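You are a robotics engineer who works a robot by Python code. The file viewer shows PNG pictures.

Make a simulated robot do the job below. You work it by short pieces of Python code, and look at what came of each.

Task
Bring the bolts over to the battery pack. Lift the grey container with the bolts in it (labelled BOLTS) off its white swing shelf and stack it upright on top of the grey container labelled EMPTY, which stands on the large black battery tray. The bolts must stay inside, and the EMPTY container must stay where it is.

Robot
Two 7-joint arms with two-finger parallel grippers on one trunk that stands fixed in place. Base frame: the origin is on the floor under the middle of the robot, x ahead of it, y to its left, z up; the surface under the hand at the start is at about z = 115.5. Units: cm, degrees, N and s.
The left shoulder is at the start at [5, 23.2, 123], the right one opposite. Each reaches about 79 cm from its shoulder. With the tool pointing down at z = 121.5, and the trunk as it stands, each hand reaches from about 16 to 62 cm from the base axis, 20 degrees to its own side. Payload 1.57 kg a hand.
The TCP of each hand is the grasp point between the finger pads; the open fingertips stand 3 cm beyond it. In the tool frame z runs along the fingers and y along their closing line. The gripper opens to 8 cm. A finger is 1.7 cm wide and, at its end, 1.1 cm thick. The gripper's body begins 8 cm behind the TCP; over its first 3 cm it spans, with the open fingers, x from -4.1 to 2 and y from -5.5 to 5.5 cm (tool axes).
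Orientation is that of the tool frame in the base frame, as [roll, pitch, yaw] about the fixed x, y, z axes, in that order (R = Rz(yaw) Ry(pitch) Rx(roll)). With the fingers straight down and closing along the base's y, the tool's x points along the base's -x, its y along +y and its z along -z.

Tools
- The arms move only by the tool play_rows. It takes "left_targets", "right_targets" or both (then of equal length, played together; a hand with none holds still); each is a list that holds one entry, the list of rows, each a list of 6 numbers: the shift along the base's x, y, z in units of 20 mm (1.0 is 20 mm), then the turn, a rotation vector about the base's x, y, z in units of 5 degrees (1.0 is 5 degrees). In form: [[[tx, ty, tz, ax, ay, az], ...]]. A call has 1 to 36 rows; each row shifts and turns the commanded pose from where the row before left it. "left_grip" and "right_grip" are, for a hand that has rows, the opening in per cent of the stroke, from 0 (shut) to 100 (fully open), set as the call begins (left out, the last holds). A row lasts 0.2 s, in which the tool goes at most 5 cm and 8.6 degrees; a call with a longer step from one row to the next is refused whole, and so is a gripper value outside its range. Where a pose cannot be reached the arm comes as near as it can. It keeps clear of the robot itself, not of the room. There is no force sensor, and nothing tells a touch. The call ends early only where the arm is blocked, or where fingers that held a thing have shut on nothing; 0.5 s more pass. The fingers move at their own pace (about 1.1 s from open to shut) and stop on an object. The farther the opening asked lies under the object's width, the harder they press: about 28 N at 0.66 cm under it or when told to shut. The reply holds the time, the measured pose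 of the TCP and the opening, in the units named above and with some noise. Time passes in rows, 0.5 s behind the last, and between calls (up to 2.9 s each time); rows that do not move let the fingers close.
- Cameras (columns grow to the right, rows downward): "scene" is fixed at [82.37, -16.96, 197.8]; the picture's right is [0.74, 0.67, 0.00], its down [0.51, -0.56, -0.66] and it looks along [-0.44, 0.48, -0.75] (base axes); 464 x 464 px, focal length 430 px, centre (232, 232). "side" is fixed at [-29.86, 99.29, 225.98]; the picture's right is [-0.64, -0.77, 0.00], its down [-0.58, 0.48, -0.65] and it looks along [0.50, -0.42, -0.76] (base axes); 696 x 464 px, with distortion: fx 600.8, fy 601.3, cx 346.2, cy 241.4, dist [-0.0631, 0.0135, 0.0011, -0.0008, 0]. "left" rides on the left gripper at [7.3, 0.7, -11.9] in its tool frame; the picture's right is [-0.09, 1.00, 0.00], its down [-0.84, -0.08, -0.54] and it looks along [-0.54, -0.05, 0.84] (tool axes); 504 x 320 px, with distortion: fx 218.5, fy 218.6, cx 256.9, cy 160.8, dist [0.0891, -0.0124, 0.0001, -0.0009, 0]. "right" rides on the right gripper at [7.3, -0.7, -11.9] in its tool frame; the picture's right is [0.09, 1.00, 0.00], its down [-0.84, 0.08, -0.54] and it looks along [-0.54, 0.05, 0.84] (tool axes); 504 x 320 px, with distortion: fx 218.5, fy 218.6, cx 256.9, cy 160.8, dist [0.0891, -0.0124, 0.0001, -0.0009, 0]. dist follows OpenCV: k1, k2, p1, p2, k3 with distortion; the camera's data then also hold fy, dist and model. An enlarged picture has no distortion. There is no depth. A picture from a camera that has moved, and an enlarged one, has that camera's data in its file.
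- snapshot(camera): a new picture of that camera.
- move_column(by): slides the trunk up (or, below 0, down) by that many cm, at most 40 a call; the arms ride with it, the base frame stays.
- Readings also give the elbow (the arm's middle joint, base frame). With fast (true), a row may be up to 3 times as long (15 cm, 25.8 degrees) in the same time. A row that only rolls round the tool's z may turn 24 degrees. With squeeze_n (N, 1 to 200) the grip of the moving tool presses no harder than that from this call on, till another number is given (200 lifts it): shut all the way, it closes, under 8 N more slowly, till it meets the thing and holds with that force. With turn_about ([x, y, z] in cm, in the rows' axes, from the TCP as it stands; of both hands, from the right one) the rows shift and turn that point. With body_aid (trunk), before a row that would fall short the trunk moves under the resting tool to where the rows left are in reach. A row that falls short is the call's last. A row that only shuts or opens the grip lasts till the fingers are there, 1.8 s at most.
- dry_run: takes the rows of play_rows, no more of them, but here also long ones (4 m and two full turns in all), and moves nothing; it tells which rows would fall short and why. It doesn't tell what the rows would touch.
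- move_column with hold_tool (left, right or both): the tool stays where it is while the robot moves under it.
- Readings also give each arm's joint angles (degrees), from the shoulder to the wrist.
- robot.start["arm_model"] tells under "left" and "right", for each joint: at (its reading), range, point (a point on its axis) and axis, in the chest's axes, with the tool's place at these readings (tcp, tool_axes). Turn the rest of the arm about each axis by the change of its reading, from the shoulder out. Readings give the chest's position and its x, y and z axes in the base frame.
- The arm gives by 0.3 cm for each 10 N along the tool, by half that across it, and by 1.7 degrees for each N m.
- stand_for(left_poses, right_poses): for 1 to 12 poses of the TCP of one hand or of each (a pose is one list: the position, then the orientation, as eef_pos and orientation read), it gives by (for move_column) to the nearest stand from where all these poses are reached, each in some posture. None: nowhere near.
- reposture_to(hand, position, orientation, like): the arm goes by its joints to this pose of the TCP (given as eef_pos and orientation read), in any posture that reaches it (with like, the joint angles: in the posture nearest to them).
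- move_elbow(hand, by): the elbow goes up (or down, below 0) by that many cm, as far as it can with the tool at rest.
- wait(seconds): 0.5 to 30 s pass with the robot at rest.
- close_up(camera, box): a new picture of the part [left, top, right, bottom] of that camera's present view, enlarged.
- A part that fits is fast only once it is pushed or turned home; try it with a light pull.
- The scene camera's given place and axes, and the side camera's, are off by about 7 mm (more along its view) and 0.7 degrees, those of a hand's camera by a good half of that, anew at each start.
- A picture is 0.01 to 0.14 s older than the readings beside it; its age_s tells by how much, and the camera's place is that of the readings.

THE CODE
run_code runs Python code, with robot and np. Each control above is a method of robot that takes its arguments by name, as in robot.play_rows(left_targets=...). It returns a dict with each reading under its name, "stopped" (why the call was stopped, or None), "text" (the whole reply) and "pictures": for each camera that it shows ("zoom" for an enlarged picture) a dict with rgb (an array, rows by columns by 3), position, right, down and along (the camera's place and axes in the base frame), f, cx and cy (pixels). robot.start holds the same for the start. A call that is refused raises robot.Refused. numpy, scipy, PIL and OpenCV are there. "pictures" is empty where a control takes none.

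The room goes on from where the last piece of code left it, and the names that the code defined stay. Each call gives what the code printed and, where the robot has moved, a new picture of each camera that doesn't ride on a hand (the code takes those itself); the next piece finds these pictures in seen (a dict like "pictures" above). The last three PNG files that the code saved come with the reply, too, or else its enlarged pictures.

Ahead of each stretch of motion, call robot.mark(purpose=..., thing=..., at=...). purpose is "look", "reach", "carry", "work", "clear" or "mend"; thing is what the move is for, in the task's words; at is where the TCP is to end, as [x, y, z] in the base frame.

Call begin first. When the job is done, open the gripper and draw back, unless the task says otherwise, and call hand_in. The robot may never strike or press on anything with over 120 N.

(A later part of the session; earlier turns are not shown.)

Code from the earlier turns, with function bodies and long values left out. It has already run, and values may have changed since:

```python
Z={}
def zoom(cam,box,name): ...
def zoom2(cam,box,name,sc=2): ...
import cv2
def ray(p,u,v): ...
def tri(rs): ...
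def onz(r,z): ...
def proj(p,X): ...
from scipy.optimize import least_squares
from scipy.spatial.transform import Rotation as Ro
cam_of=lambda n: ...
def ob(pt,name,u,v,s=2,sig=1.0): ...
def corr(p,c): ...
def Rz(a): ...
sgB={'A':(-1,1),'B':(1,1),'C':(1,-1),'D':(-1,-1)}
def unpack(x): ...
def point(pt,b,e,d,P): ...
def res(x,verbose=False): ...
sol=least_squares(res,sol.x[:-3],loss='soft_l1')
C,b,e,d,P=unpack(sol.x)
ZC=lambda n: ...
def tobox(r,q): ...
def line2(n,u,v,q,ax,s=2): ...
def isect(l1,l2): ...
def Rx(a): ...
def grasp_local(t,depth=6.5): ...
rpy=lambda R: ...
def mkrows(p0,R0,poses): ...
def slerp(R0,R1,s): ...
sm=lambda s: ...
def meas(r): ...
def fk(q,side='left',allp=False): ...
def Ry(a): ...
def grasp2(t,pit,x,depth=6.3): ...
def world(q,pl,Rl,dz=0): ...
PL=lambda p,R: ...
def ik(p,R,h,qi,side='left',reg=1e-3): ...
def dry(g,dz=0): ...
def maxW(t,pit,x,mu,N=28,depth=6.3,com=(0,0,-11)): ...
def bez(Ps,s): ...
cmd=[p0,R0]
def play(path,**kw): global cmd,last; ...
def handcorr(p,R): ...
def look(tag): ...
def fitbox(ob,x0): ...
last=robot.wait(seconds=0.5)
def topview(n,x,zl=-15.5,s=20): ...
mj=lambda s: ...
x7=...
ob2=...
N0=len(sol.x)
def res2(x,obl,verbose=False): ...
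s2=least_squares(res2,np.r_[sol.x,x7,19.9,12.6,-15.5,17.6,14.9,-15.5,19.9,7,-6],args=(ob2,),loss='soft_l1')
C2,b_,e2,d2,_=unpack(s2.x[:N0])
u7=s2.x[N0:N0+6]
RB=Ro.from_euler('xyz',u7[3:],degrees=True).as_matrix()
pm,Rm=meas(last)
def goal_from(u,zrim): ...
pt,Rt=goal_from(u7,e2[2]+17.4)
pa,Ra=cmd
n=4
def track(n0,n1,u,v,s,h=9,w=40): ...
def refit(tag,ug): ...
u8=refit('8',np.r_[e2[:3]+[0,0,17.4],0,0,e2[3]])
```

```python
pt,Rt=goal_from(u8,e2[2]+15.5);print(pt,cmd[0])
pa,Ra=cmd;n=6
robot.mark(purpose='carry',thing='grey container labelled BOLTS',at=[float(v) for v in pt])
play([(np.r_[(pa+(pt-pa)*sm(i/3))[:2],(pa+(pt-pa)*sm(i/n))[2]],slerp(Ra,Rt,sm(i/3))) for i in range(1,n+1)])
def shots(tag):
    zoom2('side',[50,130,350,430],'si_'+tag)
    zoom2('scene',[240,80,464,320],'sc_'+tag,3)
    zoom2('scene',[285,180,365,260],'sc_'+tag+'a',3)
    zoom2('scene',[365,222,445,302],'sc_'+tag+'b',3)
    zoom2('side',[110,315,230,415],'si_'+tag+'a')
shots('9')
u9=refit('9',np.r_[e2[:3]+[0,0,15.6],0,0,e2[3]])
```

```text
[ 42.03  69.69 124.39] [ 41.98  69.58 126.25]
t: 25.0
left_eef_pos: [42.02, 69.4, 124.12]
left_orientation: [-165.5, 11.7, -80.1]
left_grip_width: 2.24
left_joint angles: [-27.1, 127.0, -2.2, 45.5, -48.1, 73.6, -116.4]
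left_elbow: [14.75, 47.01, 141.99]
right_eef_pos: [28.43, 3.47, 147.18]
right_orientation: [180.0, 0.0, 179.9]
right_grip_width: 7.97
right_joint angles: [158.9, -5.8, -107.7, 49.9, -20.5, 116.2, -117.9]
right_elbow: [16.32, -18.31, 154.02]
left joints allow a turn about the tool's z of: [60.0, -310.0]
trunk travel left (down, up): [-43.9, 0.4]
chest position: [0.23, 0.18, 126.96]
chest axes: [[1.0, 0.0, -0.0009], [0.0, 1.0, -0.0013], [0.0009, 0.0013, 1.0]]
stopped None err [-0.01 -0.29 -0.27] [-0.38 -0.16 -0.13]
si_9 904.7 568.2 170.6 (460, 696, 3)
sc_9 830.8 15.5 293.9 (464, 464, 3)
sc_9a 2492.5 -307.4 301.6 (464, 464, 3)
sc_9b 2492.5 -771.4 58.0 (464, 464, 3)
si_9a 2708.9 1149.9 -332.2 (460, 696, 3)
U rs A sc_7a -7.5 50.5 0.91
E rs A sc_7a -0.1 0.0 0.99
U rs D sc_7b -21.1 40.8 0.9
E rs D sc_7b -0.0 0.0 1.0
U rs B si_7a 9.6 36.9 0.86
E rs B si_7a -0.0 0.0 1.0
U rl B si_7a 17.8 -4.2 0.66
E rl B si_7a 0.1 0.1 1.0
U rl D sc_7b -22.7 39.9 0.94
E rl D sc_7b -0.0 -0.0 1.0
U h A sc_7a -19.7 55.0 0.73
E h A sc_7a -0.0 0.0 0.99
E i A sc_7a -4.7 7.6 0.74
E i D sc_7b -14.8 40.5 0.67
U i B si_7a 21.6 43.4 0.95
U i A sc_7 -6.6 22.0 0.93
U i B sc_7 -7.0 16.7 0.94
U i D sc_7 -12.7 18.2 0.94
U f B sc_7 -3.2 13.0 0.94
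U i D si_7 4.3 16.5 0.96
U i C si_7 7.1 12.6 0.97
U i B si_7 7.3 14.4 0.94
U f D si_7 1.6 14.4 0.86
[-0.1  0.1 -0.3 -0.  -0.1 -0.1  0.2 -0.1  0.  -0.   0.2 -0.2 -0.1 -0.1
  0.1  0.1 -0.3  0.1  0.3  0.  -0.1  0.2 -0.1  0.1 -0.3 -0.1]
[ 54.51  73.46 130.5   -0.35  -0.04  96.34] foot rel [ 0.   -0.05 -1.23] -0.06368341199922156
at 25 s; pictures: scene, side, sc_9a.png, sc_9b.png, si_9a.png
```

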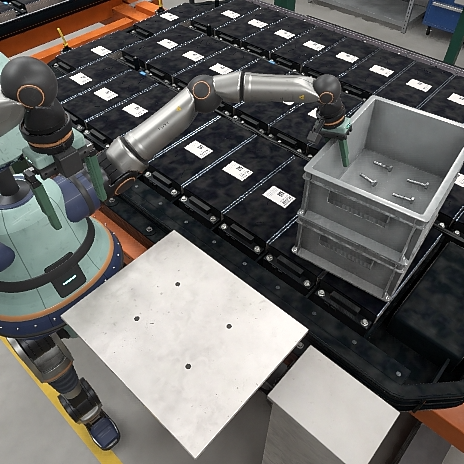

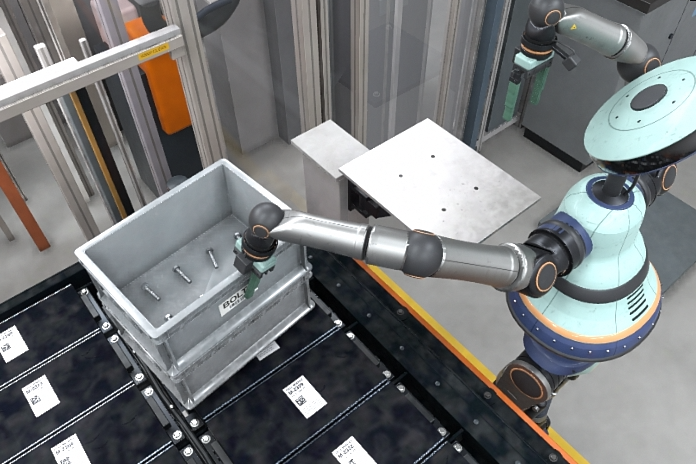

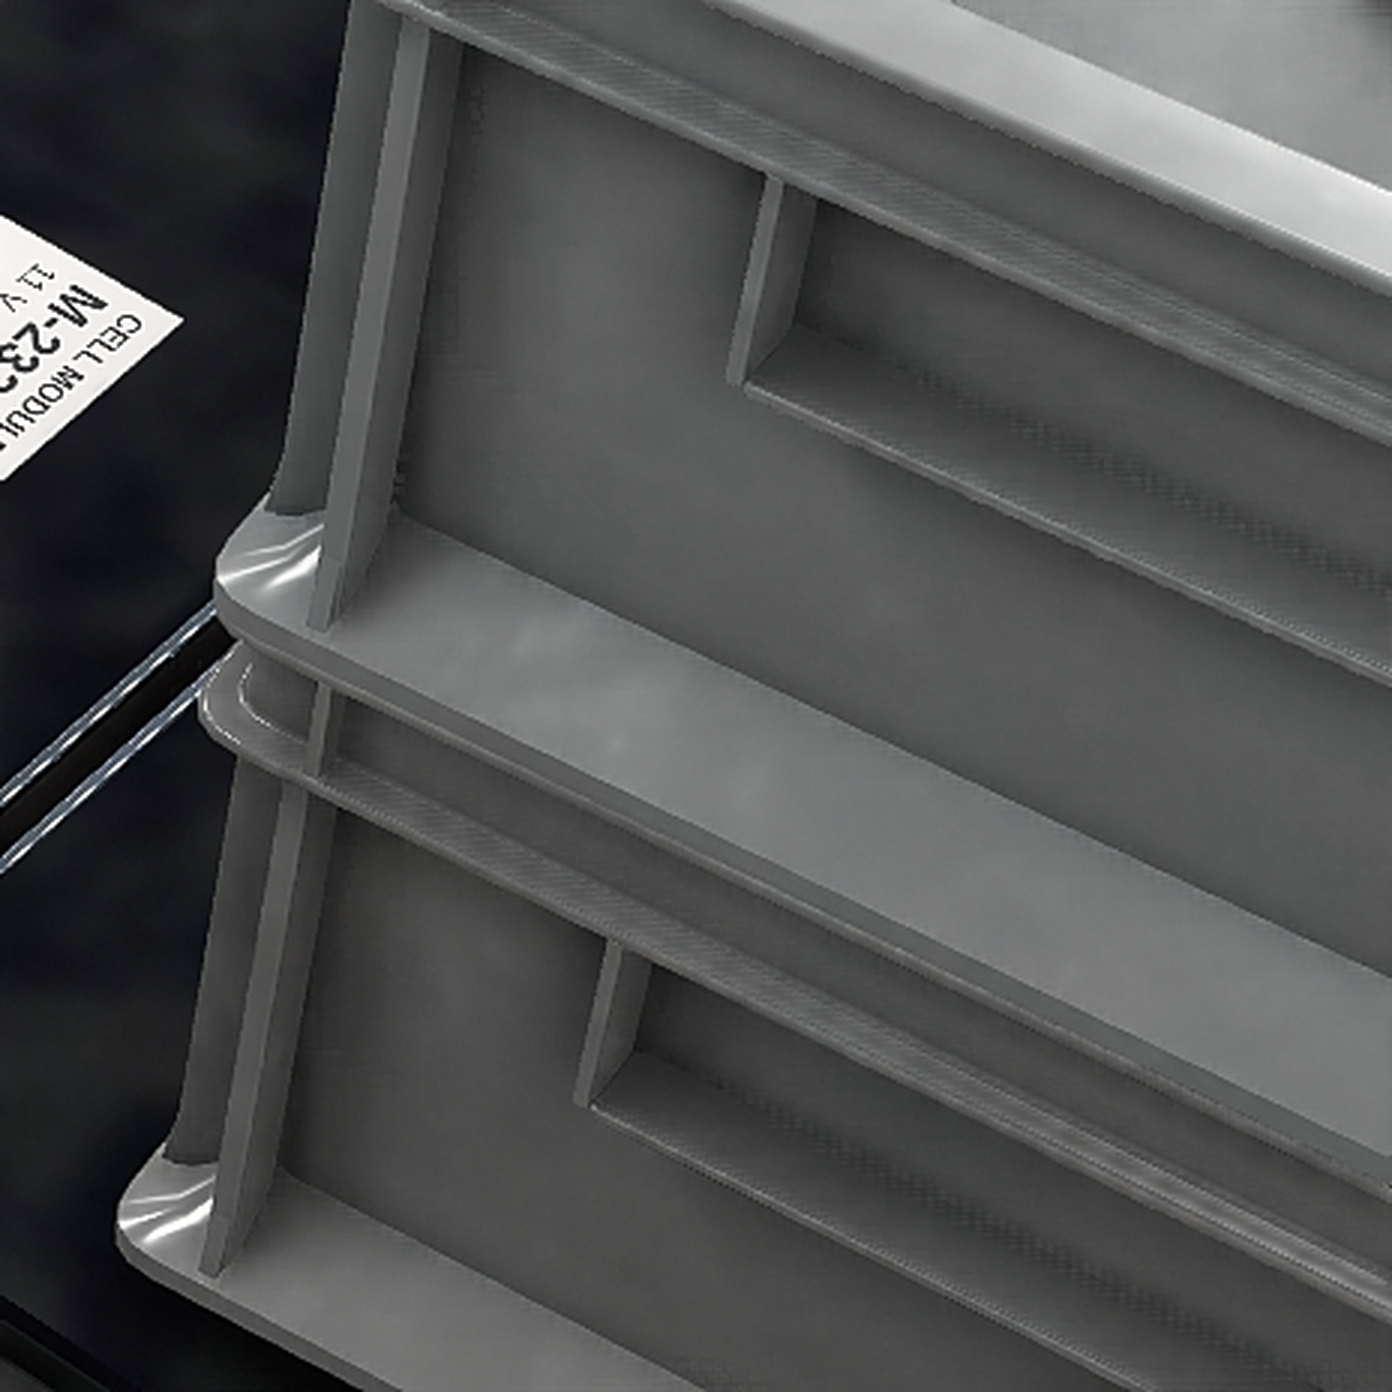

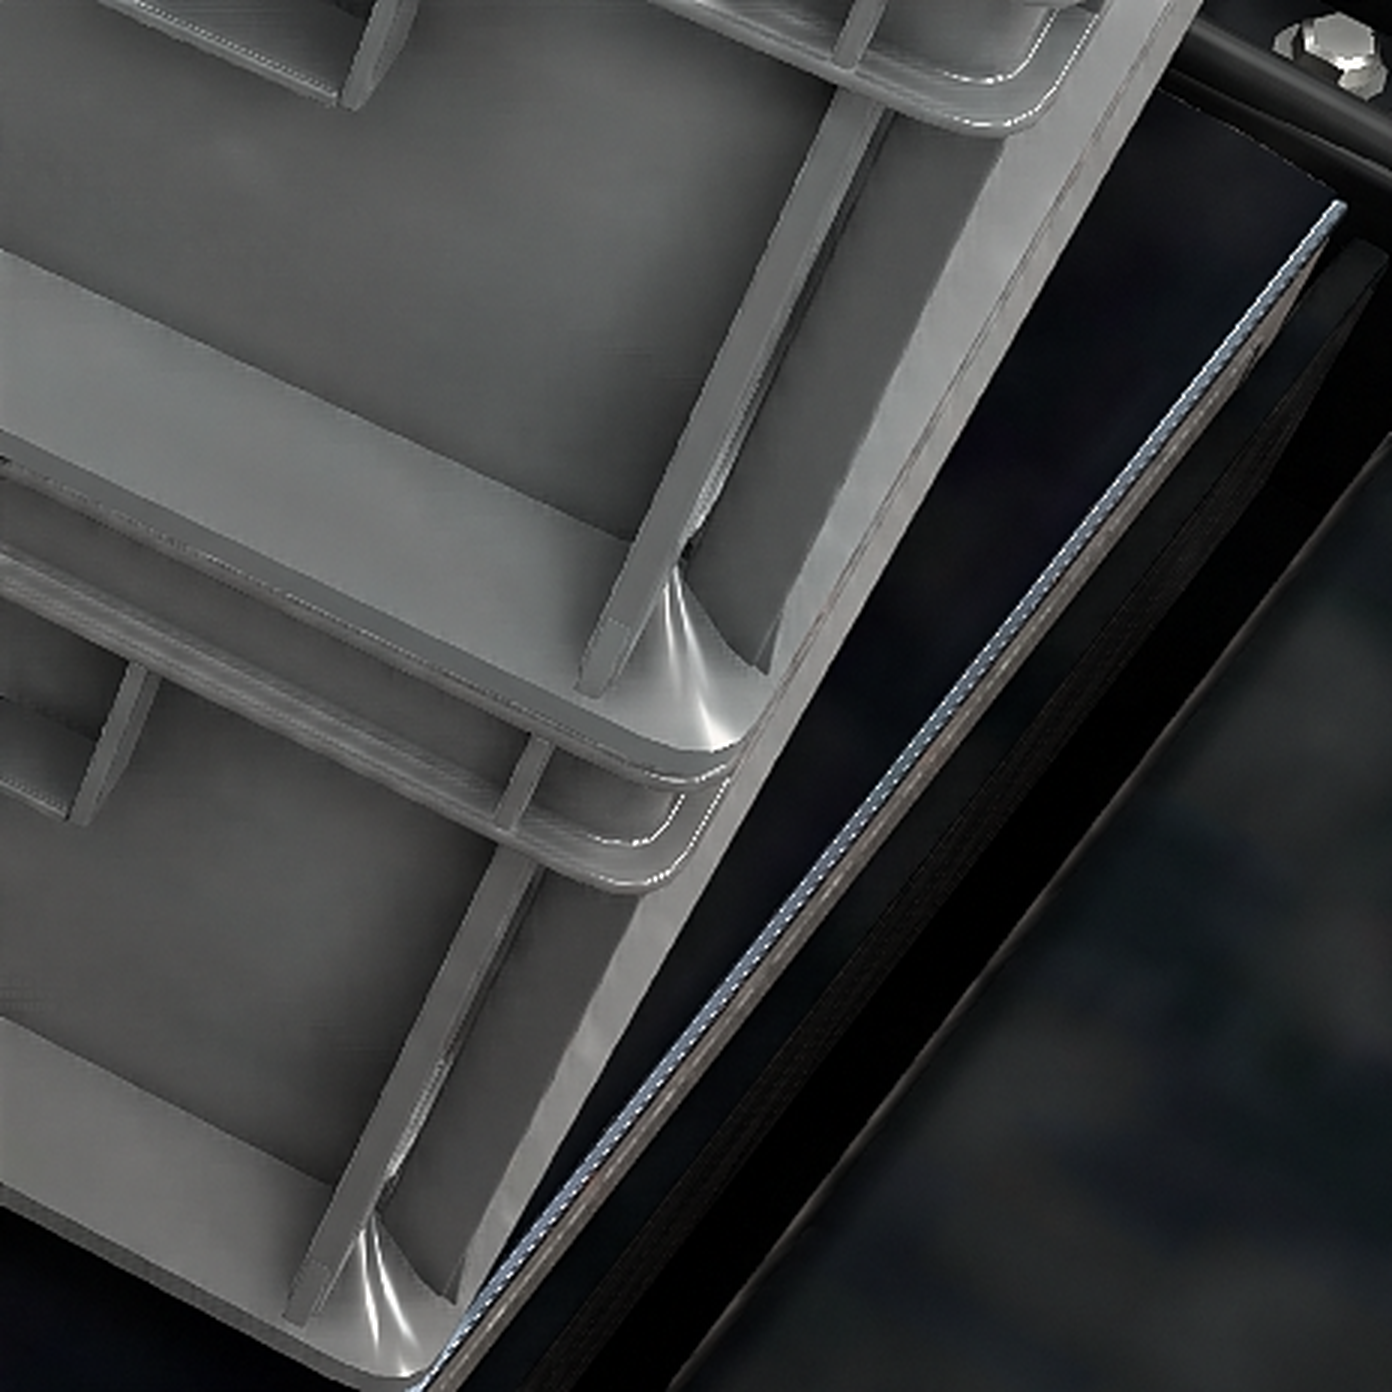

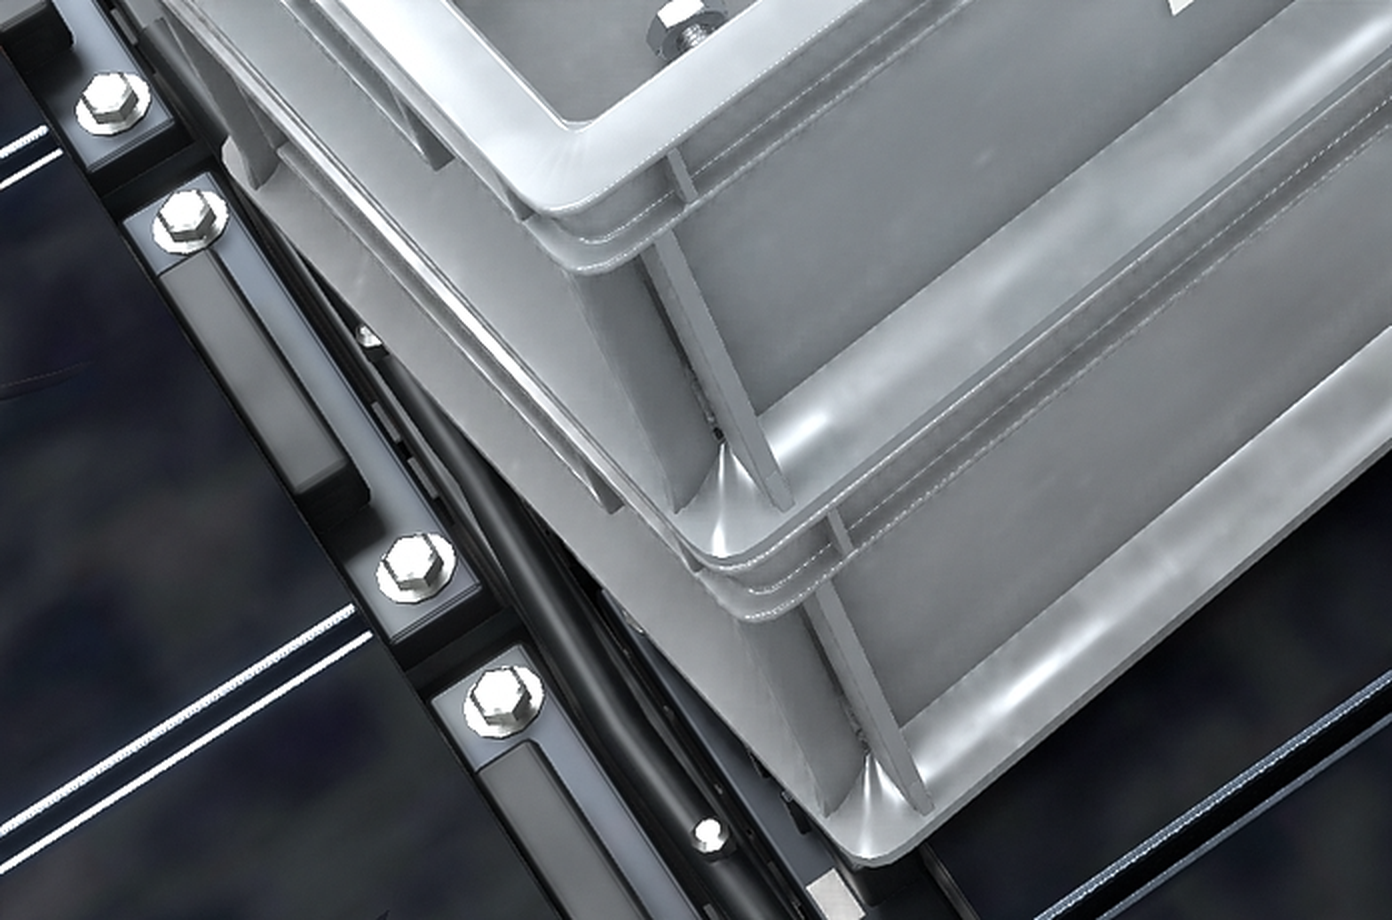

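```python
pa,Ra=cmd
pend=pa-16*Ra[:,2]+[-6,-8,0]
n=11
ret=[(bez([pa,pa-12*Ra[:,2],pa-16*Ra[:,2],pa-16*Ra[:,2],pend],sm(i/n)),Ra) for i in range(1,n+1)]
for p,R in ret:
    L=lambda v:Rz(u9[5]).T@(p+R@np.array(v)-u9[:3]);print(L([0,-4,3]),L([0,4,3]))
dr=robot.dry_run(left_targets=[mkrows(pa,Ra,ret)])['text'];print(dr)
if 'every row is in reach' in dr:
    robot.mark(purpose='clear',thing='grey container labelled BOLTS',at=[float(v) for v in pend])
    play([(pa,Ra)],left_grip=100)
    if last['left_grip_width']>7: play(ret)
    shots('F')
    uF=refit('F',u9)
    zoom2('side',[50,130,350,430],'si_F')
    zoom2('scene',[240,80,464,320],'sc_F',3)
    look('F')
```

```text
[-1.91  8.49 -6.94] [-1.99 16.25 -8.89]
[-2.51  9.14 -4.35] [-2.59 16.9  -6.3 ]
[-3.27  9.95 -1.1 ] [-3.35 17.71 -3.05]
[-4.03 10.77  1.99] [-4.11 18.53  0.04]
[-4.78 11.55  4.4 ] [-4.86 19.31  2.45]
[-5.65 12.41  5.95] [-5.73 20.17  4.01]
[-6.82 13.54  6.76] [-6.9  21.3   4.82]
[-8.4  15.04  7.08] [-8.48 22.8   5.14]
[-10.23  16.75   7.17] [-10.31  24.51   5.22]
[-11.8   18.23   7.18] [-11.88  25.99   5.23]
[-12.46  18.85   7.18] [-12.54  26.61   5.23]
every row is in reach
t: 26.3
left_eef_pos: [42.11, 69.6, 124.18]
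left_orientation: [-165.6, 12.1, -80.1]
left_grip_width: 8.01
left_joint angles: [-29.8, 127.3, -0.9, 42.8, -47.4, 74.1, -117.2]
left_elbow: [16.06, 46.59, 141.54]
right_eef_pos: [28.33, 3.16, 147.18]
right_orientation: [179.9, 0.0, 179.9]
right_grip_width: 7.97
right_joint angles: [158.9, -5.8, -107.6, 50.0, -20.5, 116.2, -117.9]
right_elbow: [16.13, -18.32, 154.05]
left joints allow a turn about the tool's z of: [60.0, -310.0]
trunk travel left (down, up): [-43.9, 0.4]
chest position: [0.07, 0.05, 127.12]
chest axes: [[1.0, 0.0, -0.0001], [0.0, 1.0, 0.0], [0.0001, 0.0, 1.0]]
stopped None err [ 0.08 -0.09 -0.21] [-0.    0.01 -0.11]
t: 28.9
left_eef_pos: [32.73, 57.75, 139.27]
left_orientation: [-165.6, 12.2, -80.0]
left_grip_width: 8.01
left_joint angles: [9.4, 135.7, -3.1, 71.3, -58.1, 94.2, -99.9]
left_elbow: [3.41, 43.59, 148.08]
right_eef_pos: [28.32, 3.17, 147.18]
right_orientation: [179.9, 0.0, 179.9]
right_grip_width: 7.97
right_joint angles: [158.9, -5.8, -107.7, 49.9, -20.5, 116.2, -117.9]
right_elbow: [16.35, -18.11, 153.62]
left joints allow a turn about the tool's z of: [70.0, -280.0]
trunk travel left (down, up): [-43.9, 0.4]
chest position: [0.06, 0.06, 127.12]
chest axes: [[1.0, 0.0, 0.0], [0.0, 1.0, -0.0001], [0.0, 0.0001, 1.0]]
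stopped None err [ 0.06 -0.05 -0.27] [ 0.1   0.03 -0.01]
si_F 904.7 568.2 170.6 (460, 696, 3)
sc_F 830.8 15.5 293.9 (464, 464, 3)
sc_Fa 2492.5 -307.4 301.6 (464, 464, 3)
sc_Fb 2492.5 -771.4 58.0 (464, 464, 3)
si_Fa 2708.9 1149.9 -332.2 (460, 696, 3)
U rs A sc_7a -3.2 52.3 0.91
E rs A sc_7a 0.6 -0.1 0.95
U rs D sc_7b -18.1 46.1 0.93
E rs D sc_7b 0.1 -0.0 0.99
U rs B si_7a 7.8 35.9 0.86
E rs B si_7a -0.9 -0.1 0.99
U rl B si_7a 6.8 35.8 0.67
E rl B si_7a -1.0 -0.0 0.99
U rl D sc_7b -19.7 45.2 0.91
E rl D sc_7b 0.1 0.1 0.99
U h A sc_7a 7.5 -39.0 0.6
E h A sc_7a 0.5 -0.2 0.92
E i A sc_7a 0.9 8.2 0.73
E i D sc_7b -15.3 40.9 0.67
U i B si_7a 17.4 39.9 0.98
U i A sc_7 -3.6 22.0 0.84
U i B sc_7 -5.0 17.2 0.95
U i D sc_7 -10.2 21.2 0.96
U f B sc_7 -2.6 13.2 0.91
U i D si_7 2.9 17.2 0.98
U i C si_7 6.3 13.2 0.97
U i B si_7 5.9 13.2 0.98
U f D si_7 0.8 15.1 0.88
[-0.4 -0.1 -0.  -0.  -0.1 -0.2  0.2  0.1 -0.1 -0.  -0.2  0.8 -0.2 -0.
  0.1 -0.1 -0.3  0.1  0.1 -0.1 -0.1  0.3 -0.2  0.1 -0.3  0.1]
[ 54.82  73.55 130.34   0.28  -0.02  96.46] foot rel [ 0.13  0.02 -1.39] 0.05364701650067616
si_F 904.7 568.2 170.6 (460, 696, 3)
sc_F 830.8 15.5 293.9 (464, 464, 3)
at 29 s; pictures: scene, side, si_F.png, sc_F.png, l.png
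```

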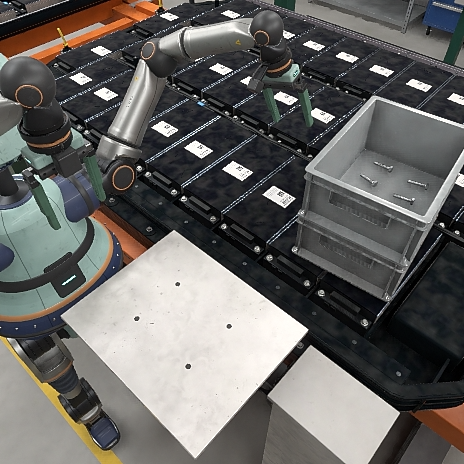

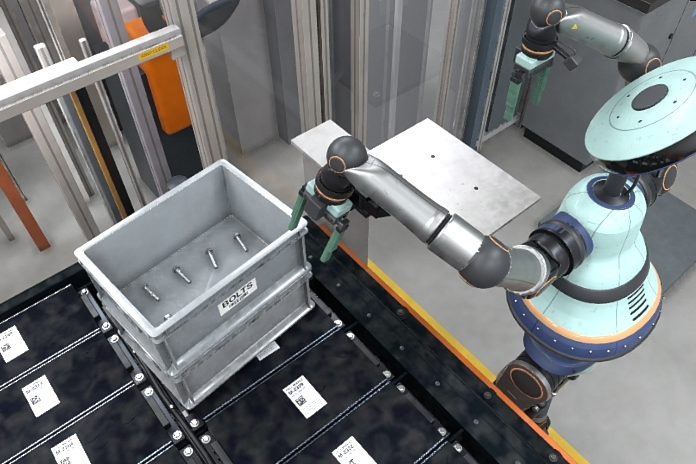

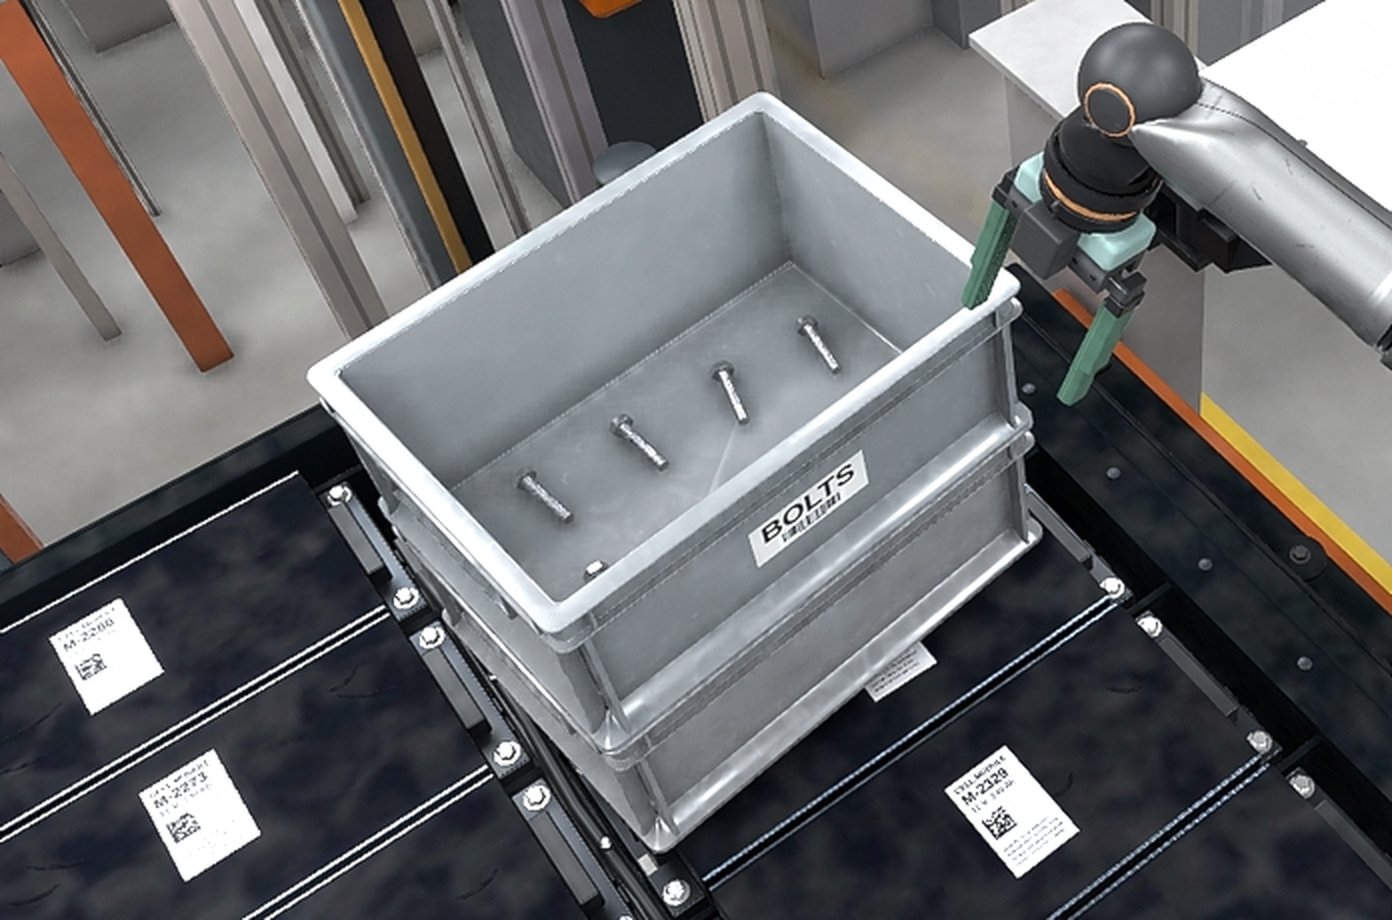

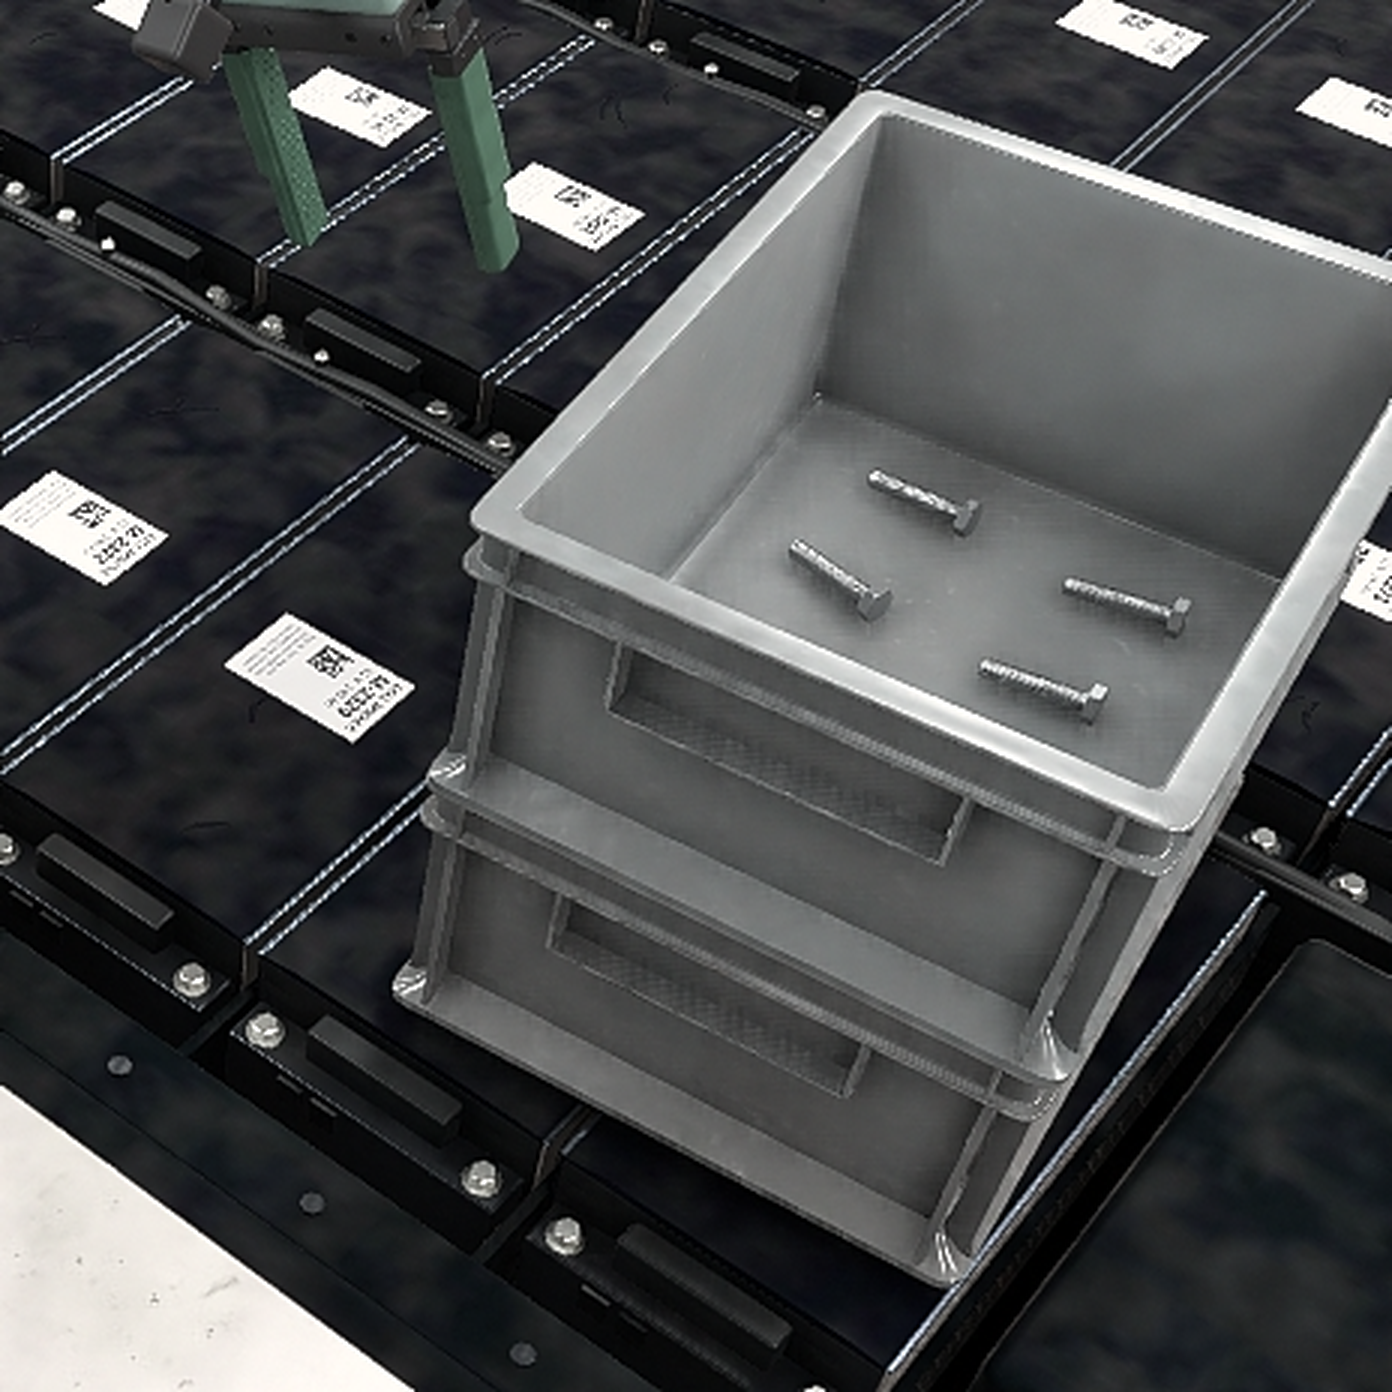

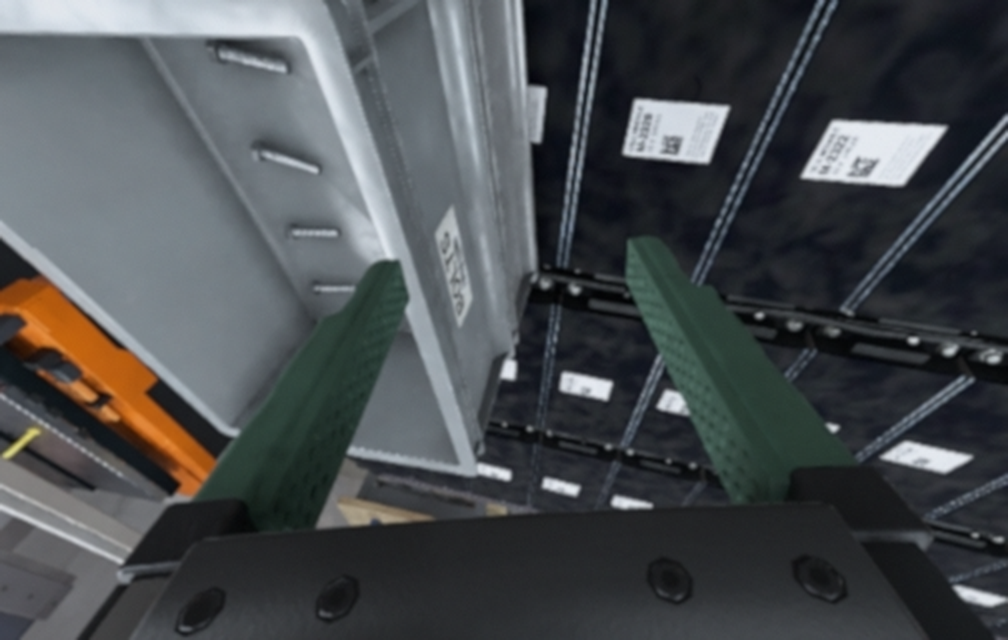

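Request:
hand_in()

```text
Handed in.
```

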